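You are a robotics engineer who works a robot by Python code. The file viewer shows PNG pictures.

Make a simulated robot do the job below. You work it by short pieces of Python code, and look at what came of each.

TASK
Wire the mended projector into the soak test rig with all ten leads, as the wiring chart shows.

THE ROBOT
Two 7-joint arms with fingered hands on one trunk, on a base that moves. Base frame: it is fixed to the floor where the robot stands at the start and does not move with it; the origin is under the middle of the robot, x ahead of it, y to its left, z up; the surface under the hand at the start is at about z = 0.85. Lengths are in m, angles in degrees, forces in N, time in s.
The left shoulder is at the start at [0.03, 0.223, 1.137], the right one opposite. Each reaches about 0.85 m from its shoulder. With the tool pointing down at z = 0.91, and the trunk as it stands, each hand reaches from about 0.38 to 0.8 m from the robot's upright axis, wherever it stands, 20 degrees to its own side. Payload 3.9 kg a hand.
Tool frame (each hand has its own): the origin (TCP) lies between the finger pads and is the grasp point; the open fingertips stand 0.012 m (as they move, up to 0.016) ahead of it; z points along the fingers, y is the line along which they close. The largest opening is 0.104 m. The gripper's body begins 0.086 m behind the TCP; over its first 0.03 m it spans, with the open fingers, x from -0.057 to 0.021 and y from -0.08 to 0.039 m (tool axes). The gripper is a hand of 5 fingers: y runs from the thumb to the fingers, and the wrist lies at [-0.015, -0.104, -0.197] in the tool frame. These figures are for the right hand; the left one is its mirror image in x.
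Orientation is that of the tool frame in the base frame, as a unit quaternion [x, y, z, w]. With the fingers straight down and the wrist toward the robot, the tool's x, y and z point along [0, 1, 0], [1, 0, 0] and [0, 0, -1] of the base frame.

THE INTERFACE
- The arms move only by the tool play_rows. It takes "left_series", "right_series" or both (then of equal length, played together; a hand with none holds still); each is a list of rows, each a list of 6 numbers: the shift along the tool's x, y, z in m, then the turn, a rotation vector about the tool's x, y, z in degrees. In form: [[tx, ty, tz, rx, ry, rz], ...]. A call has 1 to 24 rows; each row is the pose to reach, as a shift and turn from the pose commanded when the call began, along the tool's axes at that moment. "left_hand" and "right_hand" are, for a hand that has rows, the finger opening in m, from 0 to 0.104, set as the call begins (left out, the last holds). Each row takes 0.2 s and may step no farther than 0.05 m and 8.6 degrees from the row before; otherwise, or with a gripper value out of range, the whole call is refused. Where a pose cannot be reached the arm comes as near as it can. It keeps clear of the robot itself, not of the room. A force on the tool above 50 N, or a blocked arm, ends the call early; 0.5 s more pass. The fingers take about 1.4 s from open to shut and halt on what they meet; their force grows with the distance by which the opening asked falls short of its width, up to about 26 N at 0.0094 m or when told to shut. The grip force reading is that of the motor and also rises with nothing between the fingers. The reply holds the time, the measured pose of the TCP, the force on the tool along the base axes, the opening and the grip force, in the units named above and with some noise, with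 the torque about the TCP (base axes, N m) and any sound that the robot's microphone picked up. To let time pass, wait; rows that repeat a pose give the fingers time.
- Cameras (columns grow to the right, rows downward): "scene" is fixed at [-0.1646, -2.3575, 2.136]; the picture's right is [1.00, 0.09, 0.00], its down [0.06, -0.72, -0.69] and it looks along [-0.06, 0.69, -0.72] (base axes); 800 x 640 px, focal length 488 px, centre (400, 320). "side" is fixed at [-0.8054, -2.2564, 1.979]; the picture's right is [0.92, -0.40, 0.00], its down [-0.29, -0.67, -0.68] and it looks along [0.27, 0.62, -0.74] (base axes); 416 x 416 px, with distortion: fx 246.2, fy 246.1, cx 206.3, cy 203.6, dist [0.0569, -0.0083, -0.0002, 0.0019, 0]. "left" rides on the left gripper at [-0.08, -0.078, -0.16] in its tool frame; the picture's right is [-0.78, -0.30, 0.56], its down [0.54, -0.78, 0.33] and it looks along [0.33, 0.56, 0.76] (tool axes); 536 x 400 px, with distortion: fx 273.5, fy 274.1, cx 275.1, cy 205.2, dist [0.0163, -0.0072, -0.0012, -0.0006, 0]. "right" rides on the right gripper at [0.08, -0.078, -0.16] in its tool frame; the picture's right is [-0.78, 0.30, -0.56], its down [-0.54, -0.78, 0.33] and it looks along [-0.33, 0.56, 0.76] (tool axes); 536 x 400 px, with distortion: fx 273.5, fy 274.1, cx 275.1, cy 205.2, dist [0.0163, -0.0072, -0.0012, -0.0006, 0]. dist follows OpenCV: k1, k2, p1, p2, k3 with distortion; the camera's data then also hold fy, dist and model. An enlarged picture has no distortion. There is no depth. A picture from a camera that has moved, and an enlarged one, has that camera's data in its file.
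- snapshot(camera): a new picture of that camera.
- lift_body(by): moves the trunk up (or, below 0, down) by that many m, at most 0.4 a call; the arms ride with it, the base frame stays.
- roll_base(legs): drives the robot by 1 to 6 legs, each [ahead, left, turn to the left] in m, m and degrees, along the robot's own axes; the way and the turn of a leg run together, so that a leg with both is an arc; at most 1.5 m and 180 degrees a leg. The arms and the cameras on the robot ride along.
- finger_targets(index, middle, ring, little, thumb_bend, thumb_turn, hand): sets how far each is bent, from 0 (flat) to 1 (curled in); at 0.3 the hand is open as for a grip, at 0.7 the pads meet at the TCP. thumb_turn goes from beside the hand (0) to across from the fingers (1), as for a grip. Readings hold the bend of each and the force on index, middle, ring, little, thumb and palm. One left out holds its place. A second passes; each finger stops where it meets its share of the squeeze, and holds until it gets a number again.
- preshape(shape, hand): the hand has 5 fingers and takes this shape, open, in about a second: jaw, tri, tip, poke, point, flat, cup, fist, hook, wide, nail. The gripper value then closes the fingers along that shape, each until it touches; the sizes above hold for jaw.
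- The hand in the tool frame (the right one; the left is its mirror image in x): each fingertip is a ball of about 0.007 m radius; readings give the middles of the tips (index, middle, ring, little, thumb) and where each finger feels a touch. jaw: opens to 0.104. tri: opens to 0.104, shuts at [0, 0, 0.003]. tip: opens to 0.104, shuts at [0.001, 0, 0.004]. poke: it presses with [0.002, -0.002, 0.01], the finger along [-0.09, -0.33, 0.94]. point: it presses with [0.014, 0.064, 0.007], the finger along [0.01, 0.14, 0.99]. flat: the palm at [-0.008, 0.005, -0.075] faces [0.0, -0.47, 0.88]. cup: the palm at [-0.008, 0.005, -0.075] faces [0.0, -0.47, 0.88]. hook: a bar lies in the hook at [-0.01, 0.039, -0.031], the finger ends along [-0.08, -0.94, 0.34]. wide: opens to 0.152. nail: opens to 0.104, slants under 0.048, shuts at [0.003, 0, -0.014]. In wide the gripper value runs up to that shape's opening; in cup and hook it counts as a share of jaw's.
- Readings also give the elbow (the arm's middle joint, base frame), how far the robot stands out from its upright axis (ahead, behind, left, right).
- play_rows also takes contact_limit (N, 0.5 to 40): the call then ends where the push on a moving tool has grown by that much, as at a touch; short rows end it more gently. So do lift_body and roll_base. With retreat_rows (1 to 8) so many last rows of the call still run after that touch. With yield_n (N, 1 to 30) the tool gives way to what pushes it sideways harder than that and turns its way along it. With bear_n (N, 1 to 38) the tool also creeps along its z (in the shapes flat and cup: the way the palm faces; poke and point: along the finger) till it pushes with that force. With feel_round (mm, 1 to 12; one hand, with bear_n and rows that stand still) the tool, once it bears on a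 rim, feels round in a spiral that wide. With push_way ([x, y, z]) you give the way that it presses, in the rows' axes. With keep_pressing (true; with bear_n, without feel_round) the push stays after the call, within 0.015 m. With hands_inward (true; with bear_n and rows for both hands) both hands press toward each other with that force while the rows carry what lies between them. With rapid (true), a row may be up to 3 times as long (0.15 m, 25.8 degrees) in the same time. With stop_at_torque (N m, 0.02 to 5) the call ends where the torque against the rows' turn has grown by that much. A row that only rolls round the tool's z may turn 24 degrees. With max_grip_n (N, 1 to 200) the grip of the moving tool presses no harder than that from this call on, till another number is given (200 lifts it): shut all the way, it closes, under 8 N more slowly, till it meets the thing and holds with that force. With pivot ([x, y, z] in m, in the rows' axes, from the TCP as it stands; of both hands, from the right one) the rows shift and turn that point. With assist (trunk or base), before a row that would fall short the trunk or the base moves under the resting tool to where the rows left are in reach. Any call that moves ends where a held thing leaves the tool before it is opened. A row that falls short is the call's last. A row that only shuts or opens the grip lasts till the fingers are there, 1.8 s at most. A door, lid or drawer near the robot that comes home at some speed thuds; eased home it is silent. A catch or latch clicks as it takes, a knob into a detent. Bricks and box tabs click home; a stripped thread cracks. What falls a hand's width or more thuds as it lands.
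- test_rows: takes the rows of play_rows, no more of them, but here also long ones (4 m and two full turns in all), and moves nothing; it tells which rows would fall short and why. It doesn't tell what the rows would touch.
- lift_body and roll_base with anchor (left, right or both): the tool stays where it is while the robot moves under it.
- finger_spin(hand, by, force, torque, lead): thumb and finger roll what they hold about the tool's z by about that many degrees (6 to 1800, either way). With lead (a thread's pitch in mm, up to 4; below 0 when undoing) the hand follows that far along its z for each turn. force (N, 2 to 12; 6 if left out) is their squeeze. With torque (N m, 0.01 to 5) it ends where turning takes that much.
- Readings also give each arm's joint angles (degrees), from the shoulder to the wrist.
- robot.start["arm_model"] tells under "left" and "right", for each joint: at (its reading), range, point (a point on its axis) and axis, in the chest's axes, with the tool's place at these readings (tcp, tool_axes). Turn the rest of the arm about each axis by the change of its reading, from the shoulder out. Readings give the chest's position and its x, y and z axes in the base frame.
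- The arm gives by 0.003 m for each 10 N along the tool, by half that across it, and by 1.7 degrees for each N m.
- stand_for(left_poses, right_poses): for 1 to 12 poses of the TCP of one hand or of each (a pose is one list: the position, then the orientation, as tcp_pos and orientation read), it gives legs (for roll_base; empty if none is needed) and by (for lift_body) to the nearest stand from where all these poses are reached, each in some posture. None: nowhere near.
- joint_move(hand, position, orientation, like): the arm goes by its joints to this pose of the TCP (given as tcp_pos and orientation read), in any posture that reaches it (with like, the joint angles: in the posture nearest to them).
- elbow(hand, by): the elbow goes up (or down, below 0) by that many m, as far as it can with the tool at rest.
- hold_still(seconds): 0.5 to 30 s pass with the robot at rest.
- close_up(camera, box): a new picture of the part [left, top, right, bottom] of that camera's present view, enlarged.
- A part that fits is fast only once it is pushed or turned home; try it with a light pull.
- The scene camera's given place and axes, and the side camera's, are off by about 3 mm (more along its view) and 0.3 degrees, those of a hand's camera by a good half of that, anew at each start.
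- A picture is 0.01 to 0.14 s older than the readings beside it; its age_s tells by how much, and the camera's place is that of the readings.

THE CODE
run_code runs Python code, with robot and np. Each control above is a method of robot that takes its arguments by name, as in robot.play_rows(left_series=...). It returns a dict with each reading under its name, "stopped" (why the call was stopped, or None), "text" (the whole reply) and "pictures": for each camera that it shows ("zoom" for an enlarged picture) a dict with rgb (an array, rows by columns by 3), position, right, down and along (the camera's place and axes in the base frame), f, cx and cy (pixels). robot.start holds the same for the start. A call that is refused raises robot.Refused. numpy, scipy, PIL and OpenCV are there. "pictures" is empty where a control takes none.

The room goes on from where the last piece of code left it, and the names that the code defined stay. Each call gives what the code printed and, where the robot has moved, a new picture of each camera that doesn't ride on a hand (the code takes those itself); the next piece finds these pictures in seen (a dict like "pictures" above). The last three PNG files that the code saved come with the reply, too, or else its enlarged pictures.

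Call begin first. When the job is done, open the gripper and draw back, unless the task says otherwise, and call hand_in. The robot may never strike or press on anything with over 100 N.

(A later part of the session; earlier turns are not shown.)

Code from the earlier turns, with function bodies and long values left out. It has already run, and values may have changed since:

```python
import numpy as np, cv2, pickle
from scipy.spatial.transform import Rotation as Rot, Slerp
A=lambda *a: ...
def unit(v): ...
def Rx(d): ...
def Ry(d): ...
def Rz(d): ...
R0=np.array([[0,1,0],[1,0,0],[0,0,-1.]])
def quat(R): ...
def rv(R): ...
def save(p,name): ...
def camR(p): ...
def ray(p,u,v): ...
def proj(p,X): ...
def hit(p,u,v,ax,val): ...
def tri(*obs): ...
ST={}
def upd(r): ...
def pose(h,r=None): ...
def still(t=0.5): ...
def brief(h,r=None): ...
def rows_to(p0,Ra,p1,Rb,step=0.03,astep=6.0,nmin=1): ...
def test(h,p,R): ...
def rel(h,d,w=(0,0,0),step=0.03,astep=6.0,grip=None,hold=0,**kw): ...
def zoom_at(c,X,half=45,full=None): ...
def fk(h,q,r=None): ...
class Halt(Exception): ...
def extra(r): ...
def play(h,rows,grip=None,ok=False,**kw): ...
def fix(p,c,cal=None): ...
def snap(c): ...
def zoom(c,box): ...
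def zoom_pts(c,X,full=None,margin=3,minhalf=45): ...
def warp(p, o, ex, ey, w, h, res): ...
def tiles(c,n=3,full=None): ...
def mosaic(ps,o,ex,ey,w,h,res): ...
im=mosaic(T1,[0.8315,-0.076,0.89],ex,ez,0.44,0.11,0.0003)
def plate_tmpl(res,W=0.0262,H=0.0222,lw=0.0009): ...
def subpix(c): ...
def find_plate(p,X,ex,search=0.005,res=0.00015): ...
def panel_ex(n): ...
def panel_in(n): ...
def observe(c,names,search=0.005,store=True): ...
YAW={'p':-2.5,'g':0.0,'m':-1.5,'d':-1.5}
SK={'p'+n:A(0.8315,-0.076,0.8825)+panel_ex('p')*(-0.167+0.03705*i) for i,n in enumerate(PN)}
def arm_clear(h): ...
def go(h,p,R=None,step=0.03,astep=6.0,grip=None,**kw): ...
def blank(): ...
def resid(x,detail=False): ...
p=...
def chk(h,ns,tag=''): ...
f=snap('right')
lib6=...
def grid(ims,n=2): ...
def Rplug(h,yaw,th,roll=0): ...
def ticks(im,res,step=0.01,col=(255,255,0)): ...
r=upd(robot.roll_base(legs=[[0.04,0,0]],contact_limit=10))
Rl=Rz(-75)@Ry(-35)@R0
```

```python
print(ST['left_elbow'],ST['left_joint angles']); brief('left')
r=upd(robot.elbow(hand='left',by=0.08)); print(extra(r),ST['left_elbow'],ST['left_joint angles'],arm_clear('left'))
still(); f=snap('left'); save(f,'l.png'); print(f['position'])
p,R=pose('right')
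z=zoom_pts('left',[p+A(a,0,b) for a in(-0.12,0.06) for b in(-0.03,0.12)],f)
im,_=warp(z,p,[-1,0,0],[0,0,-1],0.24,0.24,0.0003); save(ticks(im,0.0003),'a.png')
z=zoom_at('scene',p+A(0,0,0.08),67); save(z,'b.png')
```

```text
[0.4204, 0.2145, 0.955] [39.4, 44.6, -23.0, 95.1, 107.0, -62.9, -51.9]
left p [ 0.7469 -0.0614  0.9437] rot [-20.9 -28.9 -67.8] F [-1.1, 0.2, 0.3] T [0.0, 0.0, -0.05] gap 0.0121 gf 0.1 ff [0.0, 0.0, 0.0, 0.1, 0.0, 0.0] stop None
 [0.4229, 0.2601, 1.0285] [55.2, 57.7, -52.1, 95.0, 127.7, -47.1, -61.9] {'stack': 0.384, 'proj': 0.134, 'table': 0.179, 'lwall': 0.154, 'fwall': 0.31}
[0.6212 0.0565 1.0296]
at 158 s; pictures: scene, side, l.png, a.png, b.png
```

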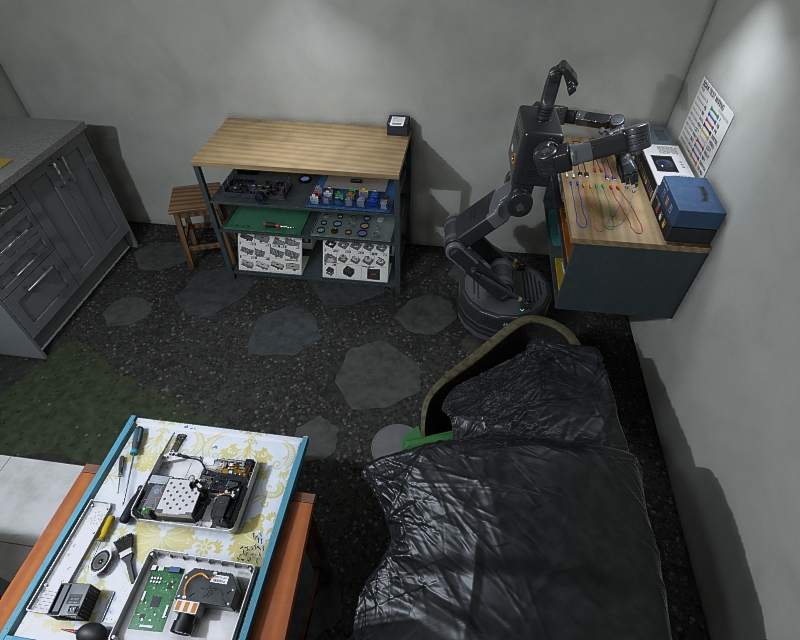

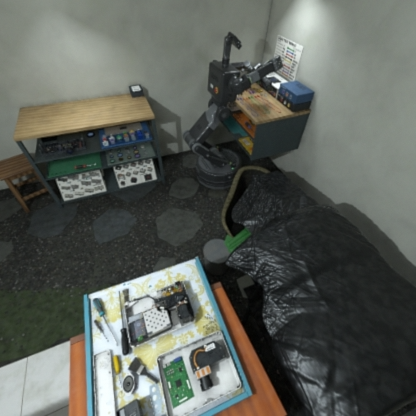

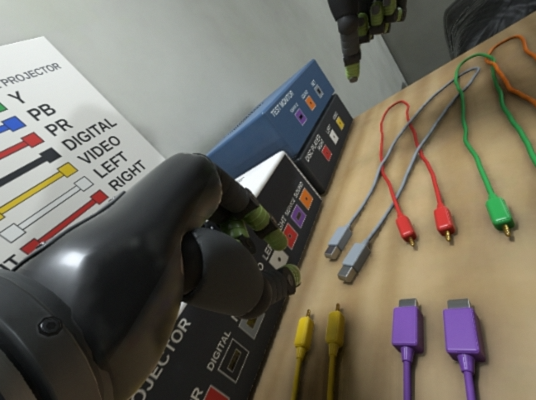

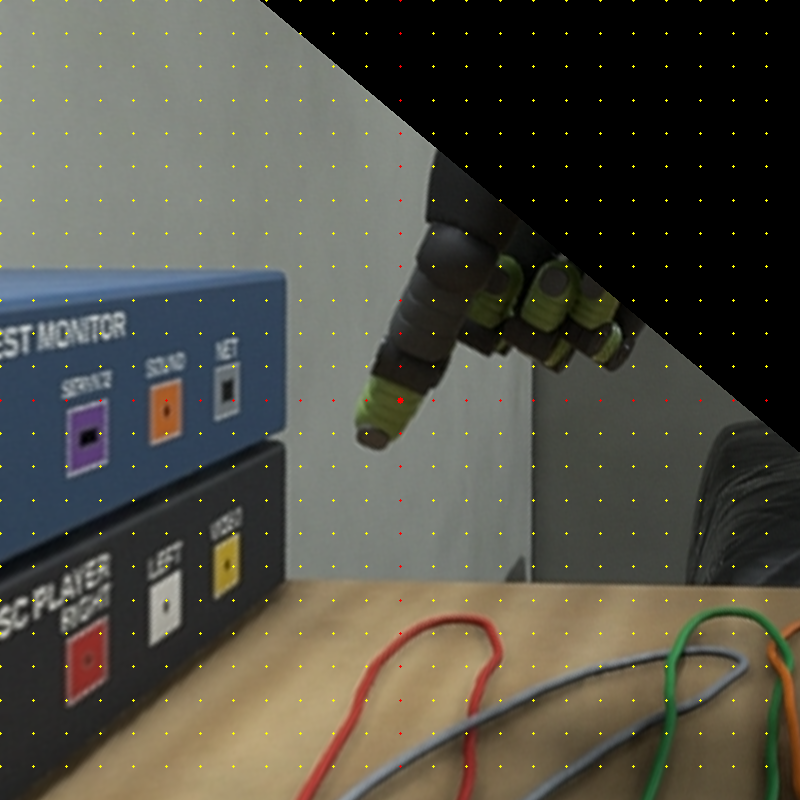

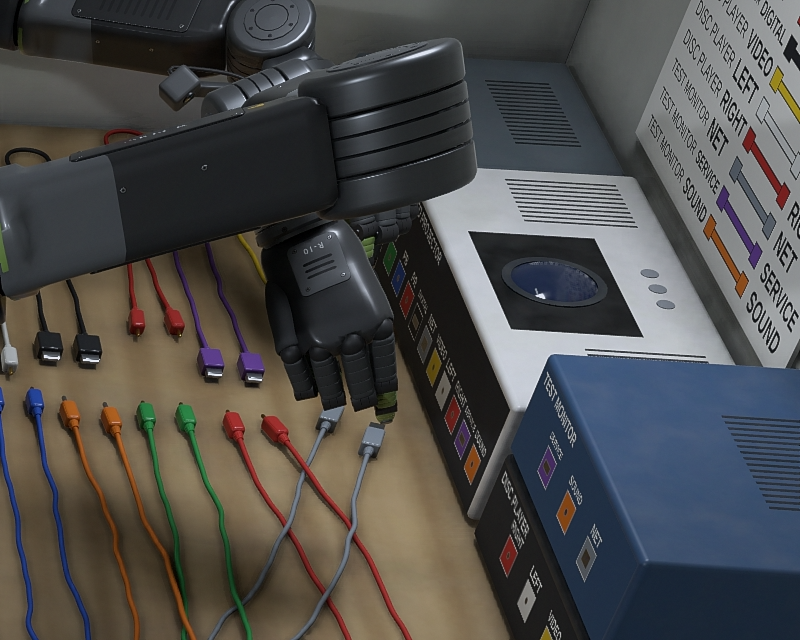

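```python
go('right',[0.64,-0.29,0.97],Rplug('right',45,32))
go('right',[0.62,-0.26,0.95],Rplug('right',90,32),grip=0.02); still()
f=snap('left'); p,R=pose('right')
z=zoom_pts('left',[p+A(a,0,b) for a in(-0.07,0.07) for b in(-0.02,0.08)],f)
im,_=warp(z,p,[-1,0,0],[0,0,-1],0.14,0.14,0.0002); save(ticks(im,0.0002),'a.png')
print(ST['right_fingertips'],ST['right_finger_gap'])
for h,items in [('left',[('green',0.61,-0.15,90),('blue',0.47,-0.15,90),('gray',0.76,-0.14,65)]),('right',[('yellow',0.78,-0.06,-90),('purple',0.69,-0.06,-90),('white',0.47,-0.05,-90)])]:
    for n,x,y,yaw in items:
        s=robot.stand_for(**{h+'_poses':[[x,y,0.86]+quat(Rplug(h,yaw,32))]}); print(h,n,s.get('legs'),s.get('by'))
```

```text
[[-0.0003, 0.0172, 0.0038], [-0.0088, -0.0029, -0.047], [-0.0247, -0.0072, -0.055], [-0.0354, -0.0077, -0.0625], [0.0003, -0.0176, 0.003]] 0.0205
left green [] -0.1
left blue [] 0.1
left gray [[0.075, 0.0, 0.0]] -0.1
right yellow [[0.225, 0.3, 0.0]] 0.1
right purple [[0.15, 0.225, 0.0]] 0.0
right white [[0.0, 0.15, 0.0]] 0.0
at 165 s; pictures: scene, side, a.png
```

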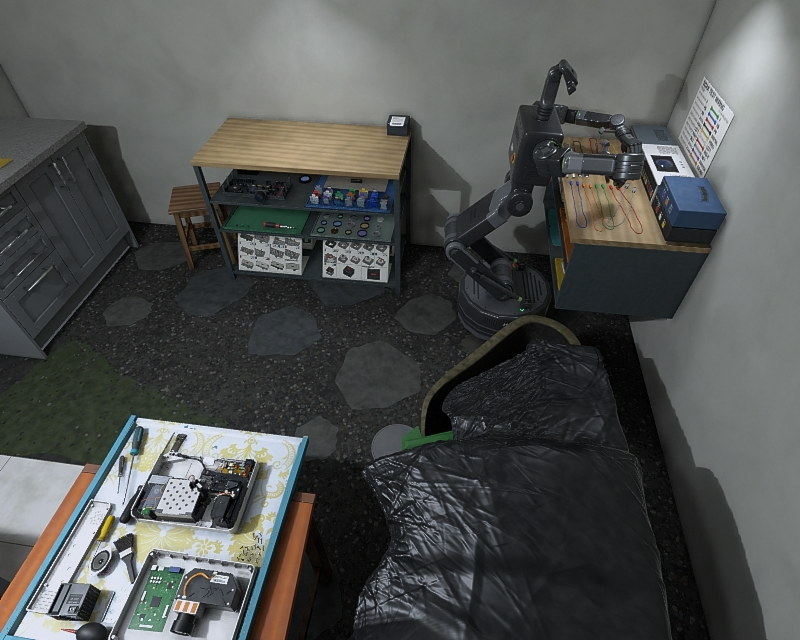

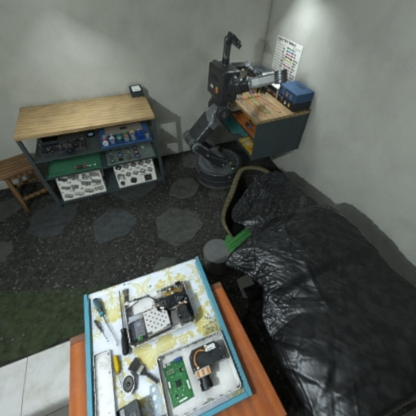

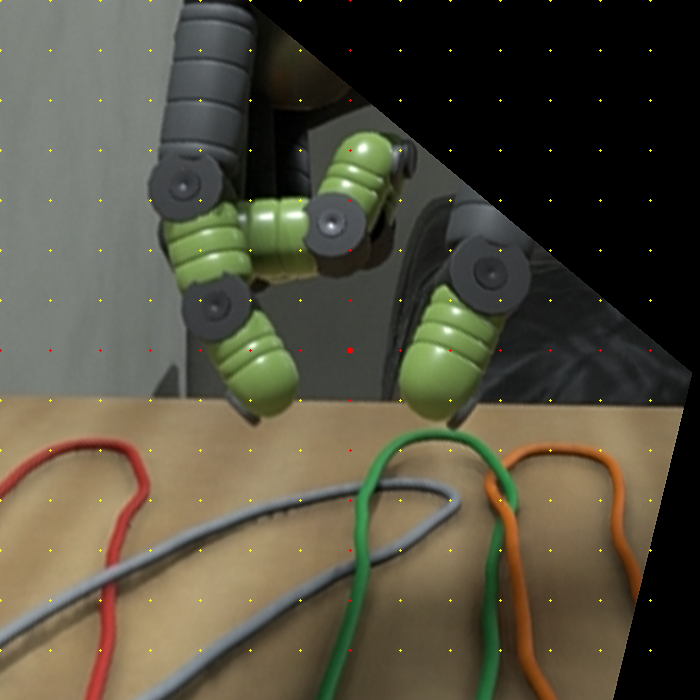

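```python
lib7=r'''
TH=32.
ZT=0.850
# kinds: body length, width, height, nose length, width, height
KIND={'rca':(0.026,0.012,0.012,0.0095,0.0032,0.0032),'jack':(0.026,0.0115,0.0115,0.014,0.0035,0.0035),'usb':(0.027,0.017,0.009,0.009,0.012,0.0045),'hdmi':(0.027,0.021,0.011,0.008,0.014,0.0045),'net':(0.027,0.015,0.012,0.010,0.0117,0.008)}
PAD=A(0,0,0.004)
def boxpts(x0,x1,w,h): return np.array([[x,y,z] for x in(x0,x1) for y in(-w/2,w/2) for z in(-h/2,h/2)])
EDG=[(0,1),(0,2),(1,3),(2,3),(4,5),(4,6),(5,7),(6,7),(0,4),(1,5),(2,6),(3,7)]
def draw_plug(im,P,c,Q,kind,col=(0,255,255)):
    L,W,H,l,w,h=KIND[kind]; im=np.ascontiguousarray(im)
    for b in (boxpts(-L/2,L/2,W,H),boxpts(L/2,L/2+l,w,h)):
        uv=P(c+b@Q.T)
        for i,j in EDG: cv2.line(im,tuple(np.round(uv[i]*16).astype(int)),tuple(np.round(uv[j]*16).astype(int)),col,1,cv2.LINE_AA,4)
    return im
def virt(p,X,size=0.06,n=500,up=(0,0,1)):
    # virtual upright camera at the same place, aimed at X
    o=A(p['position']); a=unit(A(X)-o); r=unit(np.cross(a,up)); d=np.cross(a,r); D=np.linalg.norm(A(X)-o)
    im,m=warp(p,X,r,d,size,size,size/n)
    return dict(rgb=im,position=o,right=r,down=d,along=a,f=D*n/size,cx=(n-1)/2,cy=(n-1)/2,mask=m,cam=p.get('cam'))
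def look(c,X,size=0.06,n=500,up=(0,0,1),full=None):
    full=full or snap(c); X=A(X); a=unit(X-full['position']); r=unit(np.cross(a,up)); d=np.cross(a,r)
    z=zoom_pts(c,[X+r*i*size/2+d*j*size/2 for i in(-1,1) for j in(-1,1)],full,margin=1,minhalf=45 if c!='scene' else 67)
    return virt(z,X,size,n,up)
def hover(h,c,yaw,dz=0.025,grip=None):
    R=Rplug(h,yaw,TH); return go(h,A(c)-R@PAD+A(0,0,dz),R,grip=grip)
'''
open('lib7.py','w').write(lib7); exec(lib7)
go('left',[0.72,0.03,1.0],Rz(-55)@Ry(-30)@R0); print(ST['left_elbow'],arm_clear('left'))
c=A(0.6952,-0.154,0.856); yaw=103
hover('right',c,yaw,0.07); hover('right',c,yaw,0.03,grip=0.02); still(); brief('right'); print(arm_clear('right'))
v=look('right',c,0.08,600,up=Rz(yaw)@A(1,0,0)); w=look('left',c+A(0,0,0.015),0.08,600)
save(grid([draw_plug(x['rgb'].copy(),lambda X:proj(x,X),c,Rz(yaw),'rca') for x in (v,w)]),'a.png')
```

```text
[0.3421, 0.3072, 1.0935] {'stack': 0.479, 'proj': 0.222, 'table': 0.25, 'lwall': 0.107, 'fwall': 0.368}
right p [ 0.6963 -0.1563  0.8908] rot [32.   3.5 12.5] F [-1.2, -0.1, -0.2] T [-0.02, 0.01, 0.02] gap 0.0205 gf 0.1 ff [0.1, 0.1, 0.0, 0.0, 0.0, 0.1] stop None
{'stack': 0.168, 'proj': 0.185, 'table': 0.163, 'lwall': 0.675, 'fwall': 0.376}
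at 170 s; pictures: scene, side, a.png
```

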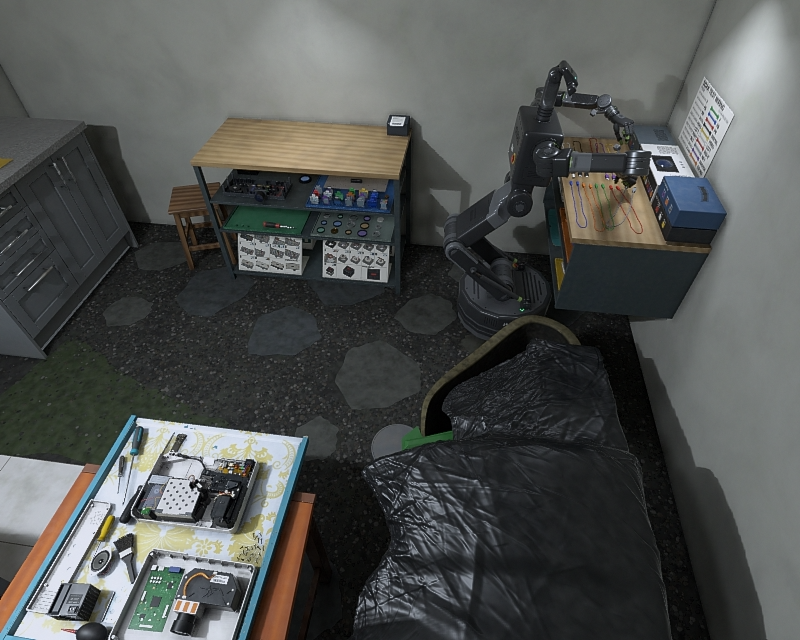

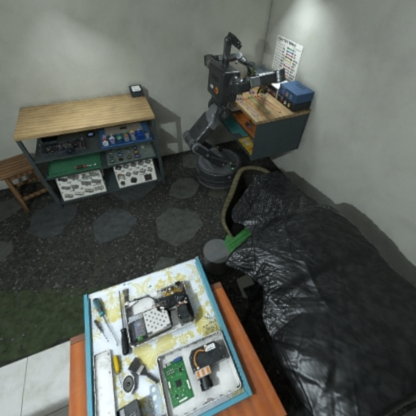

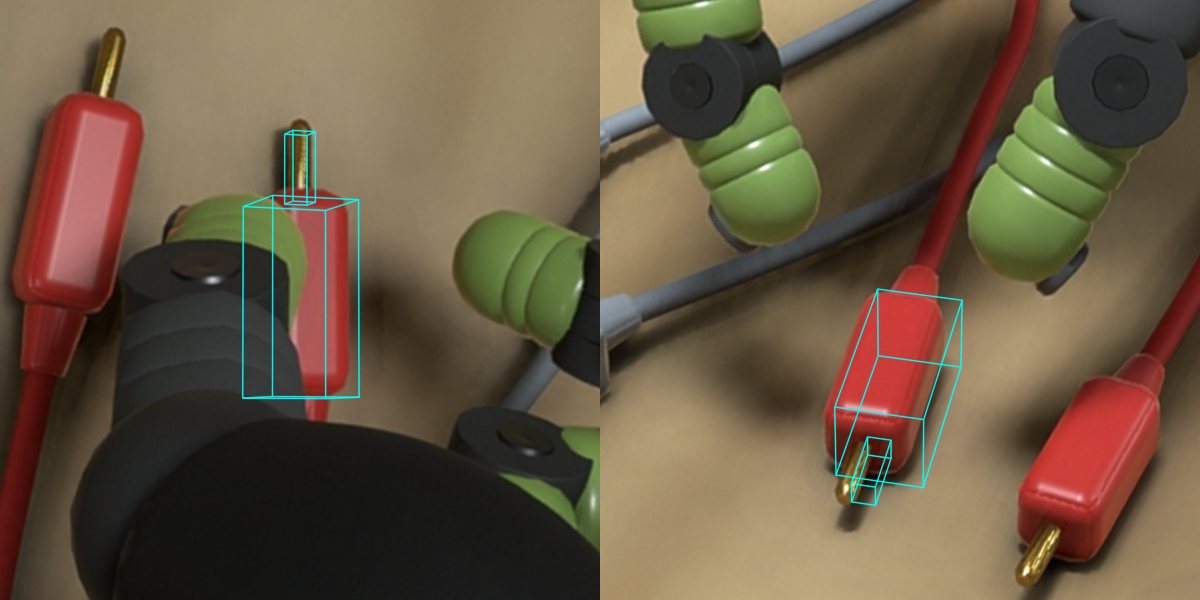

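```python
c=c+Rz(yaw)@A(0.001,0,0)
hover('right',c,yaw,0.012); brief('right')
r=rel('right',[0,0,-0.016],step=0.002,contact_limit=2.5,ok=True); brief('right'); print(ST['right_fingertips'])
r=still(); print(r['right_mean force'])
v=look('right',c,0.08,600,up=Rz(yaw)@A(1,0,0)); w=look('left',c+A(0,0,0.015),0.08,600)
save(grid([v,w]),'a.png')
```

```text
right p [ 0.6938 -0.1545  0.8711] rot [31.8  3.7 12.4] F [0.0, 0.4, -0.1] T [0.0, -0.02, 0.01] gap 0.0205 gf 0.0 ff [0.0, 0.0, 0.0, 0.0, 0.0, 0.0] stop None
  >> stopped in row 6 (right hand): the force on the tool changed by as much as was asked; the commanded pose now lies on the row's line, as far along as the tool got
right p [ 0.6937 -0.1565  0.8629] rot [31.8  3.8 12.4] F [-0.2, -1.0, 1.2] T [0.0, -0.01, 0.01] gap 0.0204 gf 0.1 ff [0.0, 0.0, 0.0, 0.0, 0.5, 0.1] stop stopped in row 6 (right hand): the force on the tool changed by as much as was asked; the commanded pose now lies on the row's line, as far along as the tool got
[[-0.0003, 0.0172, 0.0038], [-0.0088, -0.0029, -0.047], [-0.0247, -0.0072, -0.055], [-0.0354, -0.0077, -0.0625], [0.0003, -0.0176, 0.003]]
[0.25, 0.26, 0.95]
at 174 s; pictures: scene, side, a.png
```

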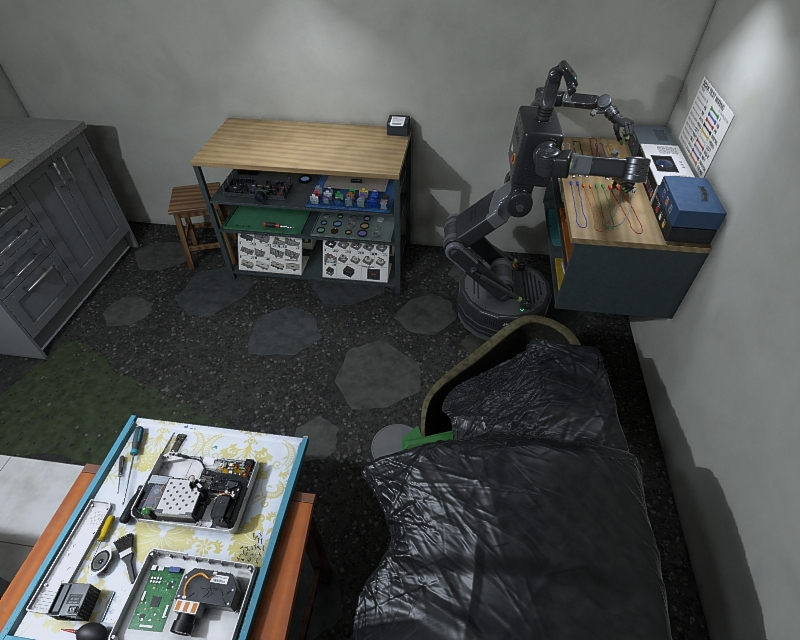

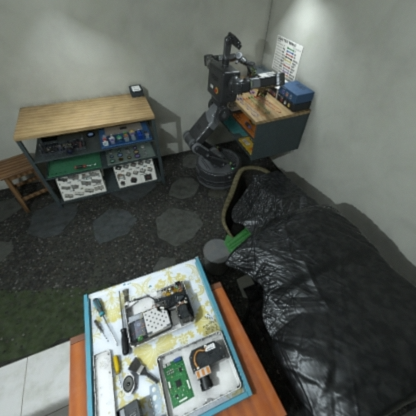

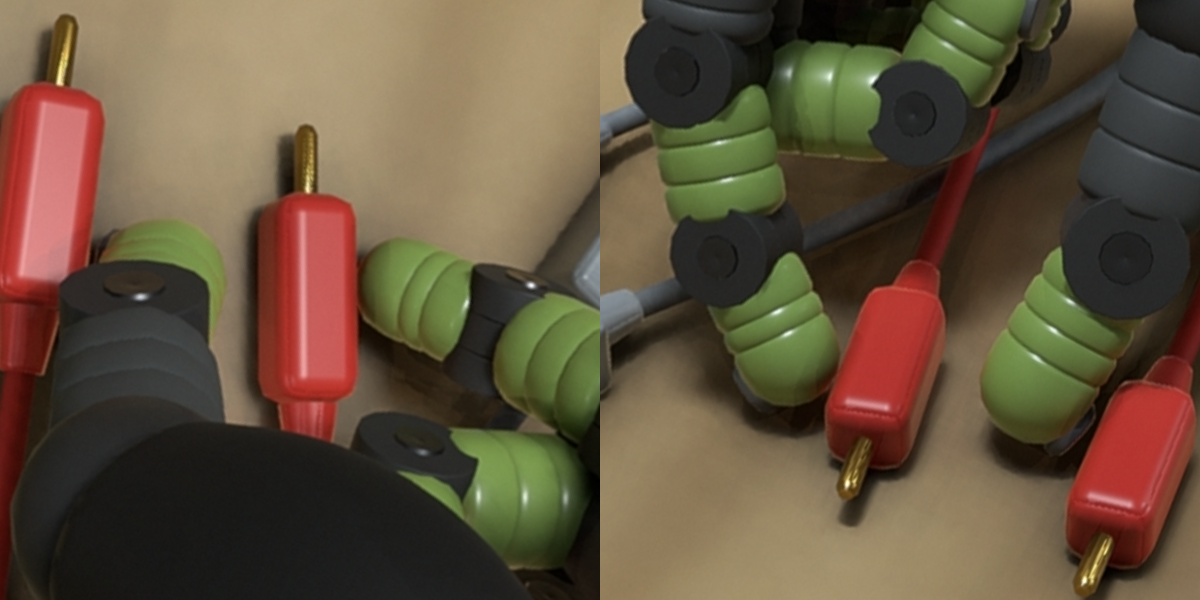

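```python
r=rel('right',Rz(yaw)@A(-0.0005,-0.001,0.0002))
r=play('right',[[0]*6]*3,0.0,max_grip_n=20); brief('right'); print(ST['right_fingertips'])
v0=look('right',c,0.06,400,up=Rz(yaw)@A(1,0,0)); w0=look('left',c+A(0,0,0.005),0.06,400)
r=rel('right',[0,0,0.03],step=0.006,ok=True); r=still(); brief('right'); print(ST['right_fingertips'],r['right_mean force'])
v=look('right',c+A(0,0,0.03),0.06,400,up=Rz(yaw)@A(1,0,0)); w=look('left',c+A(0,0,0.035),0.06,400)
save(grid([v0,w0,v,w]),'a.png')
```

```text
right p [ 0.6935 -0.1564  0.8627] rot [31.8  3.7 12.4] F [-0.2, 0.3, 0.1] T [0.0, -0.04, 0.02] gap 0.0091 gf 8.9 ff [7.5, 0.1, 0.0, 0.0, 7.4, 0.0] stop None
[[0.0011, 0.0113, 0.0044], [-0.0094, -0.0023, -0.053], [-0.0243, -0.0069, -0.061], [-0.0358, -0.0084, -0.0678], [-0.0007, -0.0111, 0.0025]]
right p [ 0.6959 -0.1551  0.8945] rot [31.8  3.7 12.4] F [0.6, 0.2, 0.4] T [0.02, -0.02, -0.02] gap 0.0093 gf 9.6 ff [7.5, 0.0, 0.1, 0.0, 7.4, 0.0] stop None
[[0.0011, 0.0113, 0.0044], [-0.0079, -0.0018, -0.0589], [-0.0245, -0.0049, -0.0654], [-0.0368, -0.0052, -0.0715], [0.0001, -0.0124, 0.0026]] [-0.1, 0.14, 0.29]
at 178 s; pictures: scene, side, a.png
```

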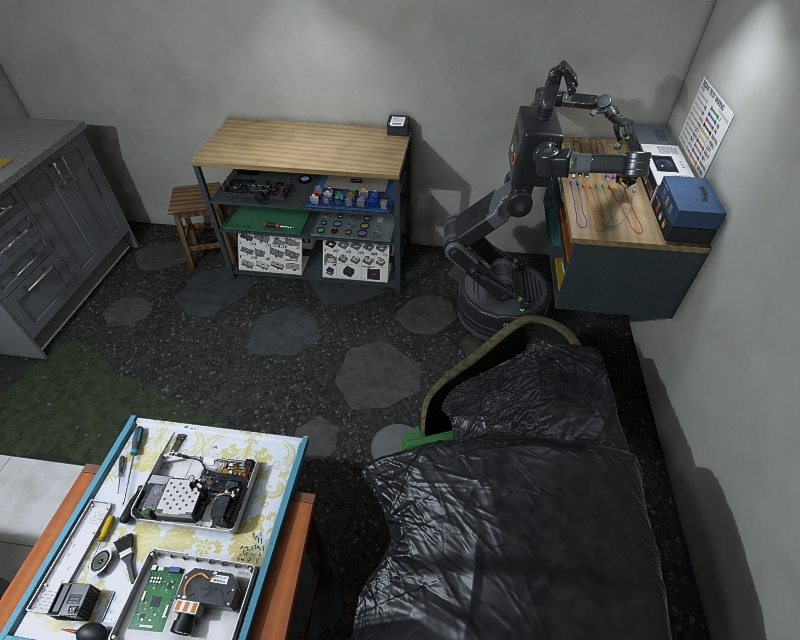

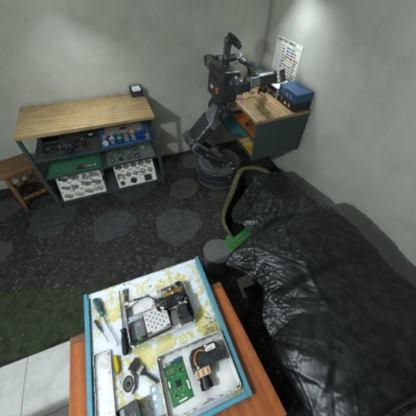

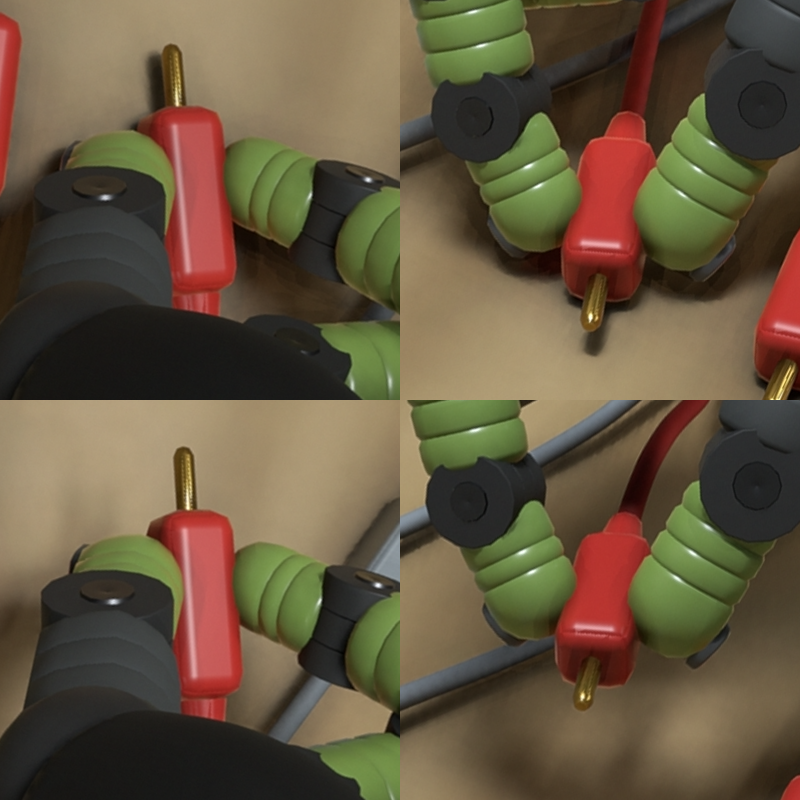

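```python
r=play('right',[[0]*6]*3,0.0,max_grip_n=200); brief('right')
go('right',[0.69,-0.18,0.93],Rplug('right',95,TH))
go('right',[0.72,-0.32,0.93],Rplug('right',30,TH)); print(arm_clear('right'),ST['right_joint angles'])
n='dRIGHT'; S=SK[n]; a=panel_in(n)
Rt=Rplug('right',YAW['d']-3,TH)
go('right',S-a*0.05+A(0,0,0.015),Rt); print(arm_clear('right'),ST['right_joint angles'])
go('right',S-a*0.04+A(0,0,0.007),Rt); brief('right')
go('left',[0.73,-0.08,0.97],Rz(-55)@Ry(-30)@R0); print(ST['left_elbow'],arm_clear('left'))
still()
fr=snap('right'); fl=snap('left')
v=look('right',S-a*0.02,0.09,536,up=a); w=look('left',S-a*0.02,0.09,536)
save(grid([fr,fl]),'b.png'); save(grid([v,w]),'a.png'); print(fr['position'],fl['position'])
```

```text
right p [ 0.6958 -0.1551  0.8945] rot [31.8  3.7 12.4] F [1.0, 0.4, -0.3] T [0.01, -0.02, 0.02] gap 0.0091 gf 11.6 ff [10.3, 0.0, 0.0, 0.0, 10.3, 0.0] stop None
  !! off by 0.0035 m 0.3 deg
{'stack': 0.214, 'proj': 0.242, 'table': 0.205, 'lwall': 0.7, 'fwall': 0.419} [107.0, 24.2, -112.3, 121.7, -128.4, 96.1, -8.8]
{'stack': 0.133, 'proj': 0.157, 'table': 0.17, 'lwall': 0.669, 'fwall': 0.343} [103.7, 14.9, -117.2, 98.0, -112.7, 102.2, 8.9]
right p [ 0.7768 -0.3699  0.8899] rot [ 24.8 -26.4 -92.1] F [-0.3, -0.6, 0.7] T [0.01, 0.03, 0.01] gap 0.0086 gf 11.9 ff [9.9, 0.1, 0.1, 0.0, 10.0, 0.0] stop None
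[0.4087, 0.2792, 1.071] {'stack': 0.368, 'proj': 0.194, 'table': 0.218, 'lwall': 0.133, 'fwall': 0.357}
[ 0.7639 -0.2898  1.0705] [ 0.5824 -0.006   1.0654]
at 195 s; pictures: scene, side, b.png, a.png
```

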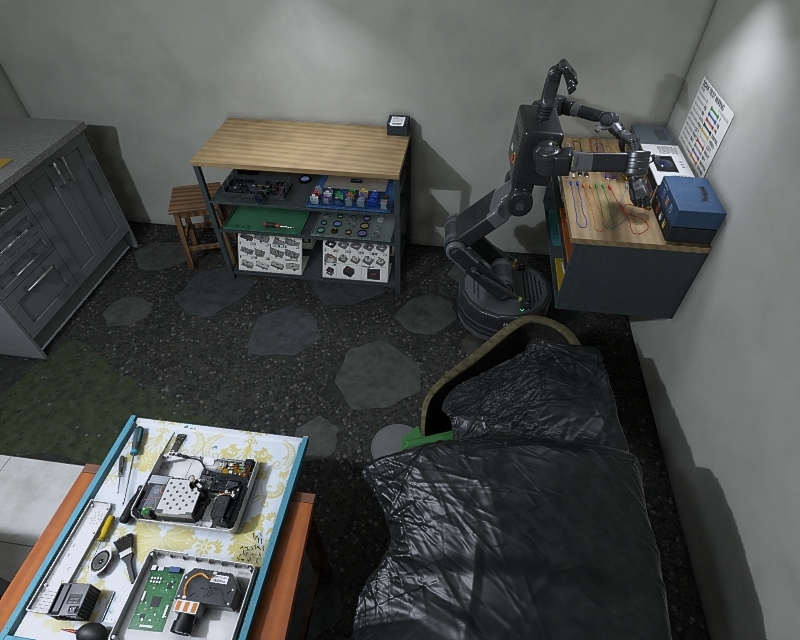

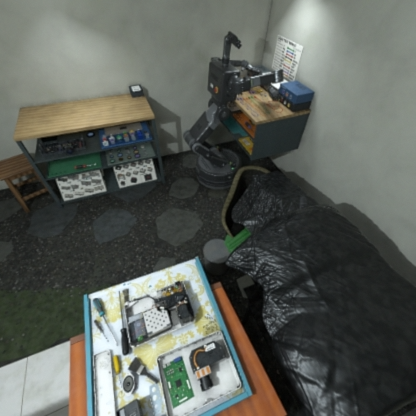

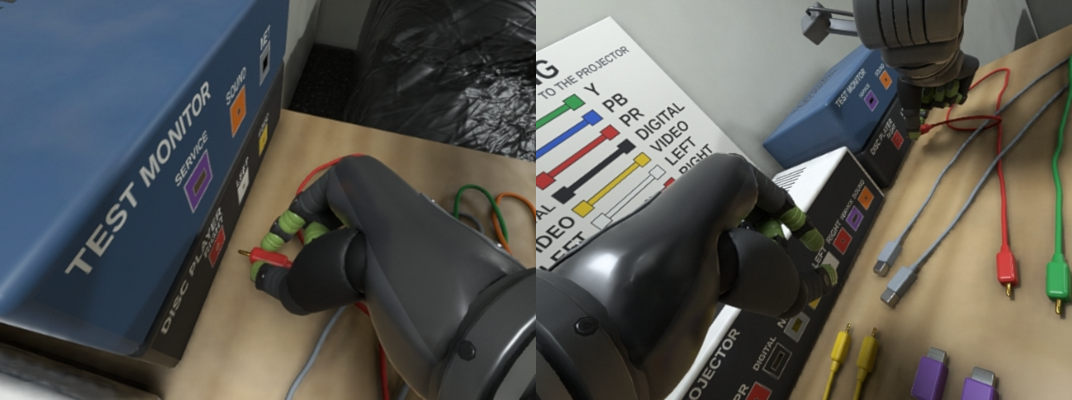

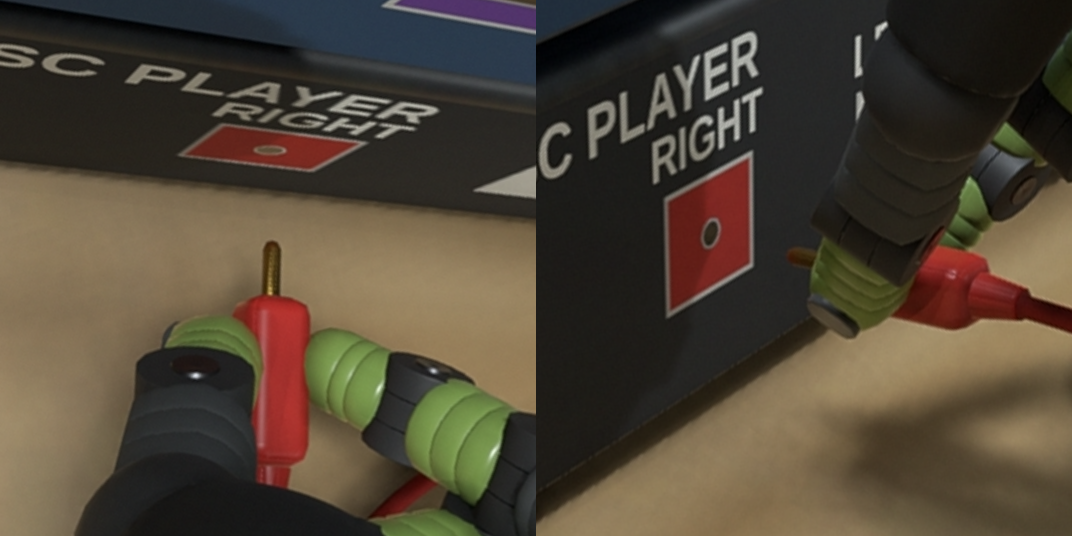

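```python
print(tri((v,268,150),(w,174,233)),S); t,e=tri((v,272,249),(w,260,256)); print(t,e)
Ro=Rz(-90)@Ry(-30)@R0
print(test('left',[0.765,-0.12,0.95],Ro).split('\n')[0])
go('left',[0.765,-0.12,0.95],Ro); print(ST['left_elbow'],arm_clear('left'),ST['left_joint angles'])
still(); brief('right')
fl=snap('left'); print(fl['position'],proj(fl,S))
v=look('right',S-a*0.025,0.075,600,up=a); w=look('left',S-a*0.025,0.075,600)
save(grid([v,w]),'a.png')
```

```text
(array([ 0.8143, -0.3694,  0.8847]), [0.55, 0.55]) [ 0.8151 -0.3699  0.8825]
[ 0.7976 -0.3699  0.8838] [0.54, 0.54]
every row is in reach
Traceback (most recent call last):
  File "code30", line 5, in <module>
    go('left',[0.765,-0.12,0.95],Ro); print(ST['left_elbow'],arm_clear('left'),ST['left_joint angles'])
    ~~^^^^^^^^^^^^^^^^^^^^^^^^^^^^^^
Halt: left arm near proj {'stack': 0.314, 'proj': 0.102, 'table': 0.178, 'lwall': 0.225, 'fwall': 0.241}
at 205 s; pictures: scene, side
```

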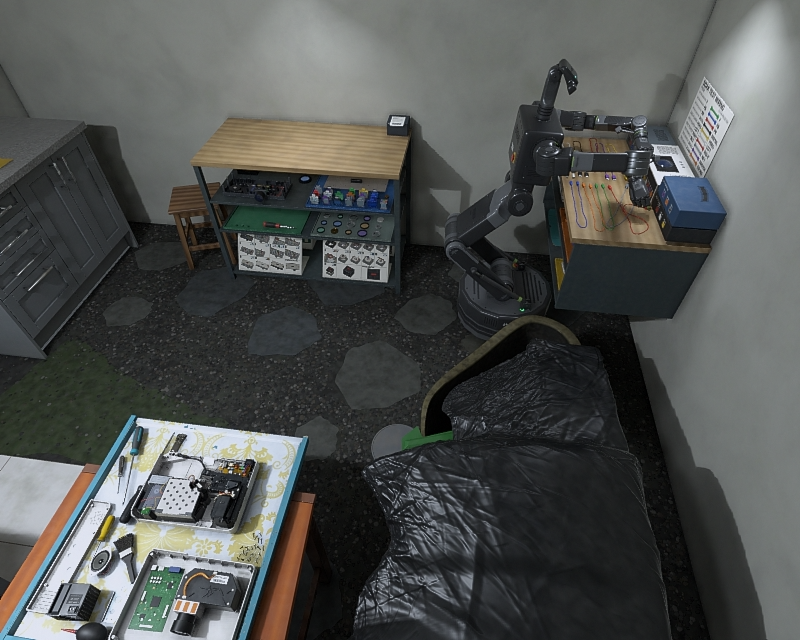

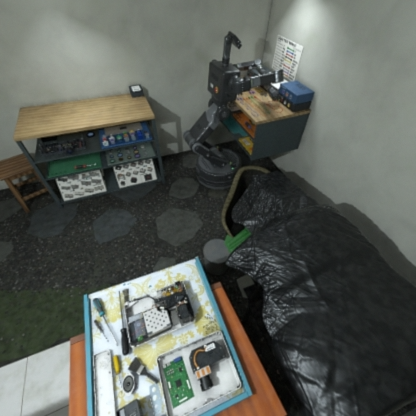

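```python
still(); brief('right'); brief('left')
fl=snap('left'); print(fl['position'],proj(fl,S))
v=look('right',S-a*0.025,0.075,600,up=a); w=look('left',S-a*0.025,0.075,600)
save(grid([v,w]),'a.png')
```

```text
right p [ 0.7762 -0.3687  0.8905] rot [ 24.9 -26.5 -92.2] F [-0.1, 0.1, -1.0] T [0.0, 0.0, 0.01] gap 0.0084 gf 11.7 ff [9.9, 0.0, 0.1, 0.0, 10.0, 0.1] stop None
left p [ 0.7654 -0.1211  0.9514] rot [-23.6 -23.6 -87.7] F [-0.5, -0.2, 0.9] T [-0.02, 0.03, 0.03] gap 0.0121 gf 0.1 ff [0.0, 0.0, 0.1, 0.0, 0.1, 0.0] stop None
[0.6871 0.0267 1.0476] [283.2142 194.819 ]
at 206 s; pictures: scene, side, a.png
```

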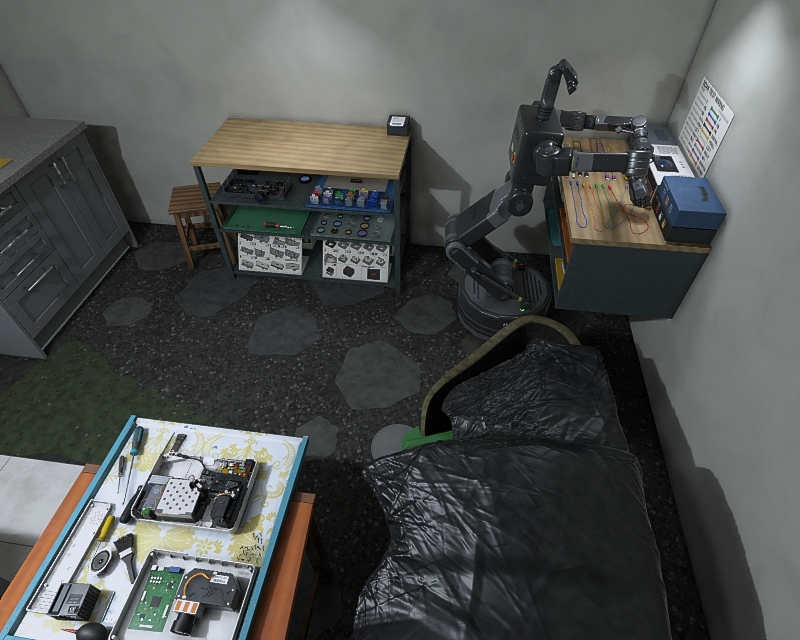

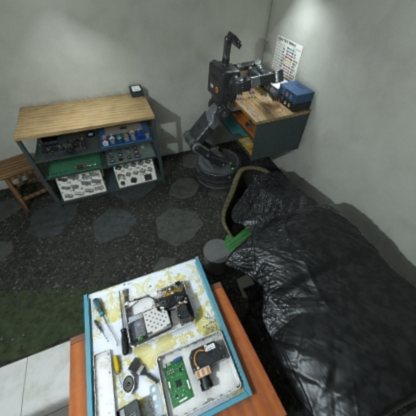

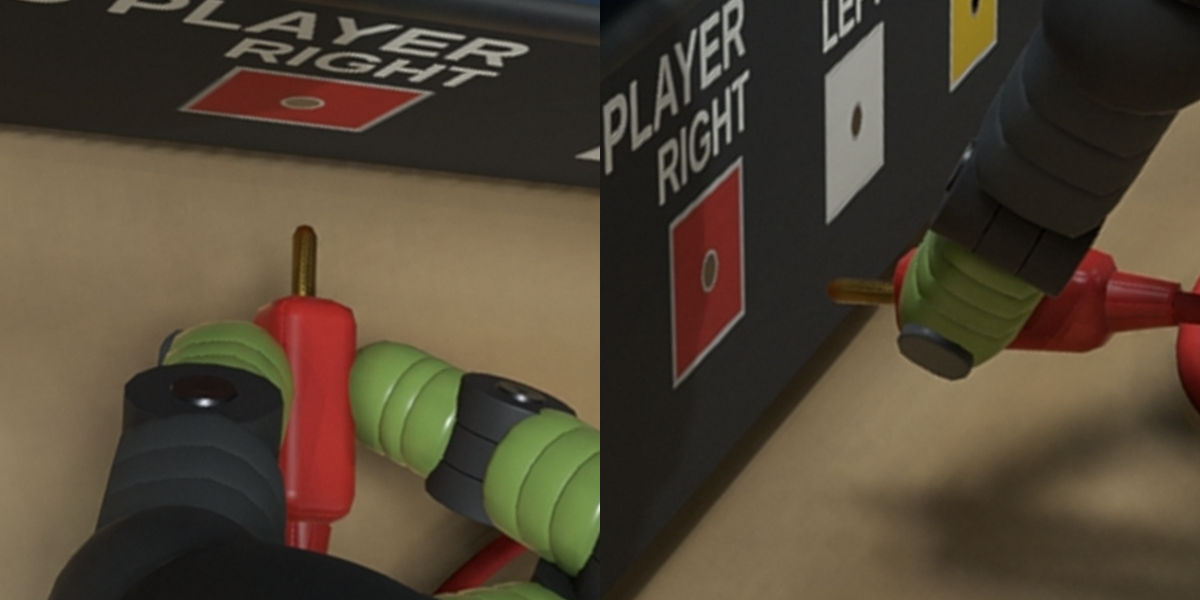

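```python
lib8=r'''
def anchor(p,uv,X):
    # shift the camera sideways so that pixel uv looks at X
    o,d=ray(p,*uv); e=(X-o)-d*((X-o)@d); q=dict(p); q['position']=A(p['position'])+e; return q
def sock_frame(n):
    a=panel_in(n); return np.array([a,np.cross([0,0,1],a),[0,0,1]]).T
def manual(n,v,w,hv,hw,tv,tw,rv_,rw):
    S=SK[n]; F=sock_frame(n); v=anchor(v,hv,S); w=anchor(w,hw,S)
    t,e=tri((v,*tv),(w,*tw))
    n1=np.cross(ray(v,*tv)[1],ray(v,*rv_)[1]); n2=np.cross(ray(w,*tw)[1],ray(w,*rw)[1]); d=unit(np.cross(n1,n2)); d*=np.sign(d@F[:,0])
    dl=F.T@d; off=F.T@(t-S)
    print('tip offset mm',np.round(off*1000,2),'err',e,'yaw %.1f pitch up %.1f'%(np.degrees(np.arctan2(dl[1],dl[0])),np.degrees(np.arcsin(dl[2]))))
    return t,d
'''
open('lib8.py','w').write(lib8); exec(lib8)
t,d=manual(n,v,w,(302,102),(110,271),(304,226),(227,290),(308,545),(574,304))
p,R=pose('right'); print(R.T@(t-p),R.T@d)
```

```text
tip offset mm [-15.57  -0.68  -1.09] err [0.21, 0.21] yaw -1.2 pitch up -4.7
[ 0.0148 -0.0006  0.0201] [ 0.7973 -0.0288  0.6029]
at 206 s; pictures: none, as the robot has not moved
```

```python
lib9=r'''
def adjust(h,n,t,d,standoff,rot=True,step=0.004):
    a=panel_in(n); p,R=pose(h); ax=np.cross(d,a); w=unit(ax)*np.degrees(np.arcsin(np.linalg.norm(ax))) if rot and np.linalg.norm(ax)>1e-6 else np.zeros(3)
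    Rc=Rot.from_rotvec(w,degrees=True).as_matrix()
    p1=SK[n]-a*standoff-Rc@(t-p)
    return rel(h,p1-p,w,step=step,astep=1.5,hold=2)
'''
open('lib9.py','w').write(lib9); exec(lib9)
adjust('right',n,t,d,0.004); still(); brief('right')
v=look('right',S-a*0.02,0.075,600,up=a); w=look('left',S-a*0.02,0.075,600)
save(grid([v,w]),'a.png')
```

```text
right p [ 0.7861 -0.3694  0.8888] rot [ 28.6 -29.6 -90.2] F [1.3, 0.4, 0.3] T [-0.02, 0.0, -0.03] gap 0.0084 gf 11.7 ff [9.9, 0.1, 0.0, 0.0, 10.0, 0.1] stop None
at 211 s; pictures: scene, side, a.png
```

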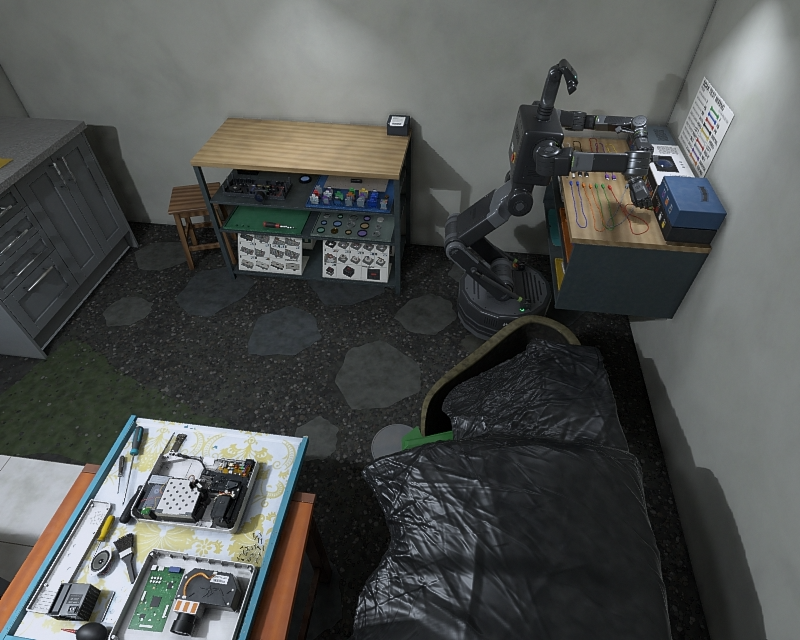

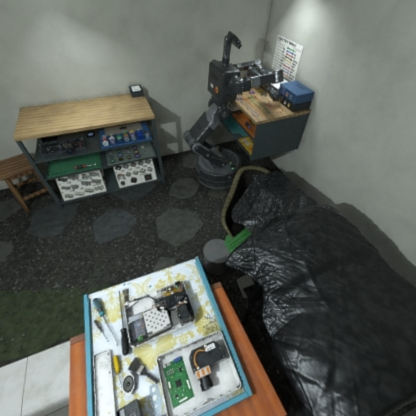

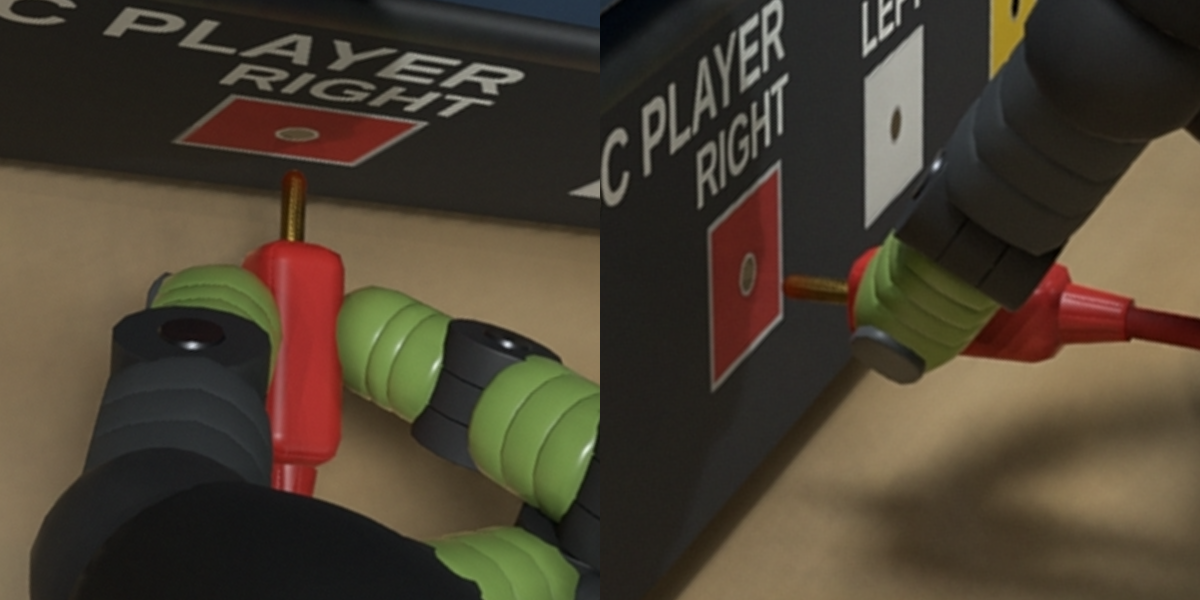

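```python
t,d=manual(n,v,w,(297,135),(148,274),(294,171),(183,286),(293,490),(530,321))
adjust('right',n,t,d,0.002,rot=False); p0=pose('right')[0]; F=sock_frame(n)
for i in range(14):
    r=rel('right',a*0.001,hold=2,ok=True)
    f=F.T@A(r['right_mean force'])
    print(i,np.round(F.T@(pose('right')[0]-p0)*1000,1),np.round(f,1),r['right_finger forces'],r['right_finger_gap'])
    if f[0]<-9 or 'click' in r['text']: break
v=look('right',S-a*0.015,0.075,600,up=a); w=look('left',S-a*0.015,0.075,600)
save(grid([v,w]),'a.png')
```

```text
tip offset mm [-4.54 -0.07 -1.11] err [0.1, 0.1] yaw -0.6 pitch up -1.1
0 [ 1.1  2.3 -0.1] [-0.2  0.2  0.2] [10.2, 0.0, 0.1, 0.0, 10.5, 0.1] 0.0076
1 [2.6 3.8 0.3] [ 0.3  0.2 -0.1] [10.7, 0.0, 0.0, 0.0, 10.8, 0.1] 0.0081
2 [3.5 1.7 0.7] [-0.5  0.  -0.3] [10.8, 0.0, 0.0, 0.1, 10.7, 0.0] 0.0076
3 [3.6 2.4 0.9] [-0.8 -1.1 -0.1] [11.3, 0.0, 0.0, 0.1, 10.5, 0.1] 0.0076
4 [4.1 2.3 1. ] [-1.3 -0.5 -0.1] [11.5, 0.0, 0.0, 0.0, 10.5, 0.0] 0.0076
5 [5.4 1.7 0.8] [-3.2 -0.4  0.3] [24.2, 0.0, 0.0, 0.0, 23.4, 0.0] 0.0076
6 [5.6 1.7 1. ] [-2.7 -0.3  0.6] [25.6, 0.1, 0.1, 0.1, 25.0, 0.0] 0.0069
7 [6.7 2.1 0.5] [-3.7 -0.4  1.3] [25.8, 0.1, 0.1, 0.0, 25.2, 0.0] 0.0069
8 [6.4 0.4 1.3] [-5.  -0.4  1.1] [26.0, 0.0, 0.1, 0.0, 25.2, 0.0] 0.0069
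9 [8.  2.5 1.8] [-6.8 -0.5  1.1] [26.4, 0.1, 0.1, 0.0, 25.3, 0.0] 0.0069
10 [8.3 2.4 2. ] [-7.6 -1.   0.8] [26.6, 0.1, 0.1, 0.0, 25.3, 0.0] 0.0069
11 [8.7 2.3 0.8] [-8.5 -1.8  1.6] [26.7, 0.0, 0.1, 0.0, 25.3, 0.1] 0.0069
12 [8.8 2.2 0.5] [-10.3  -1.9   1.7] [26.5, 0.0, 0.0, 0.0, 25.1, 0.0] 0.0069
at 226 s; pictures: scene, side, a.png
```

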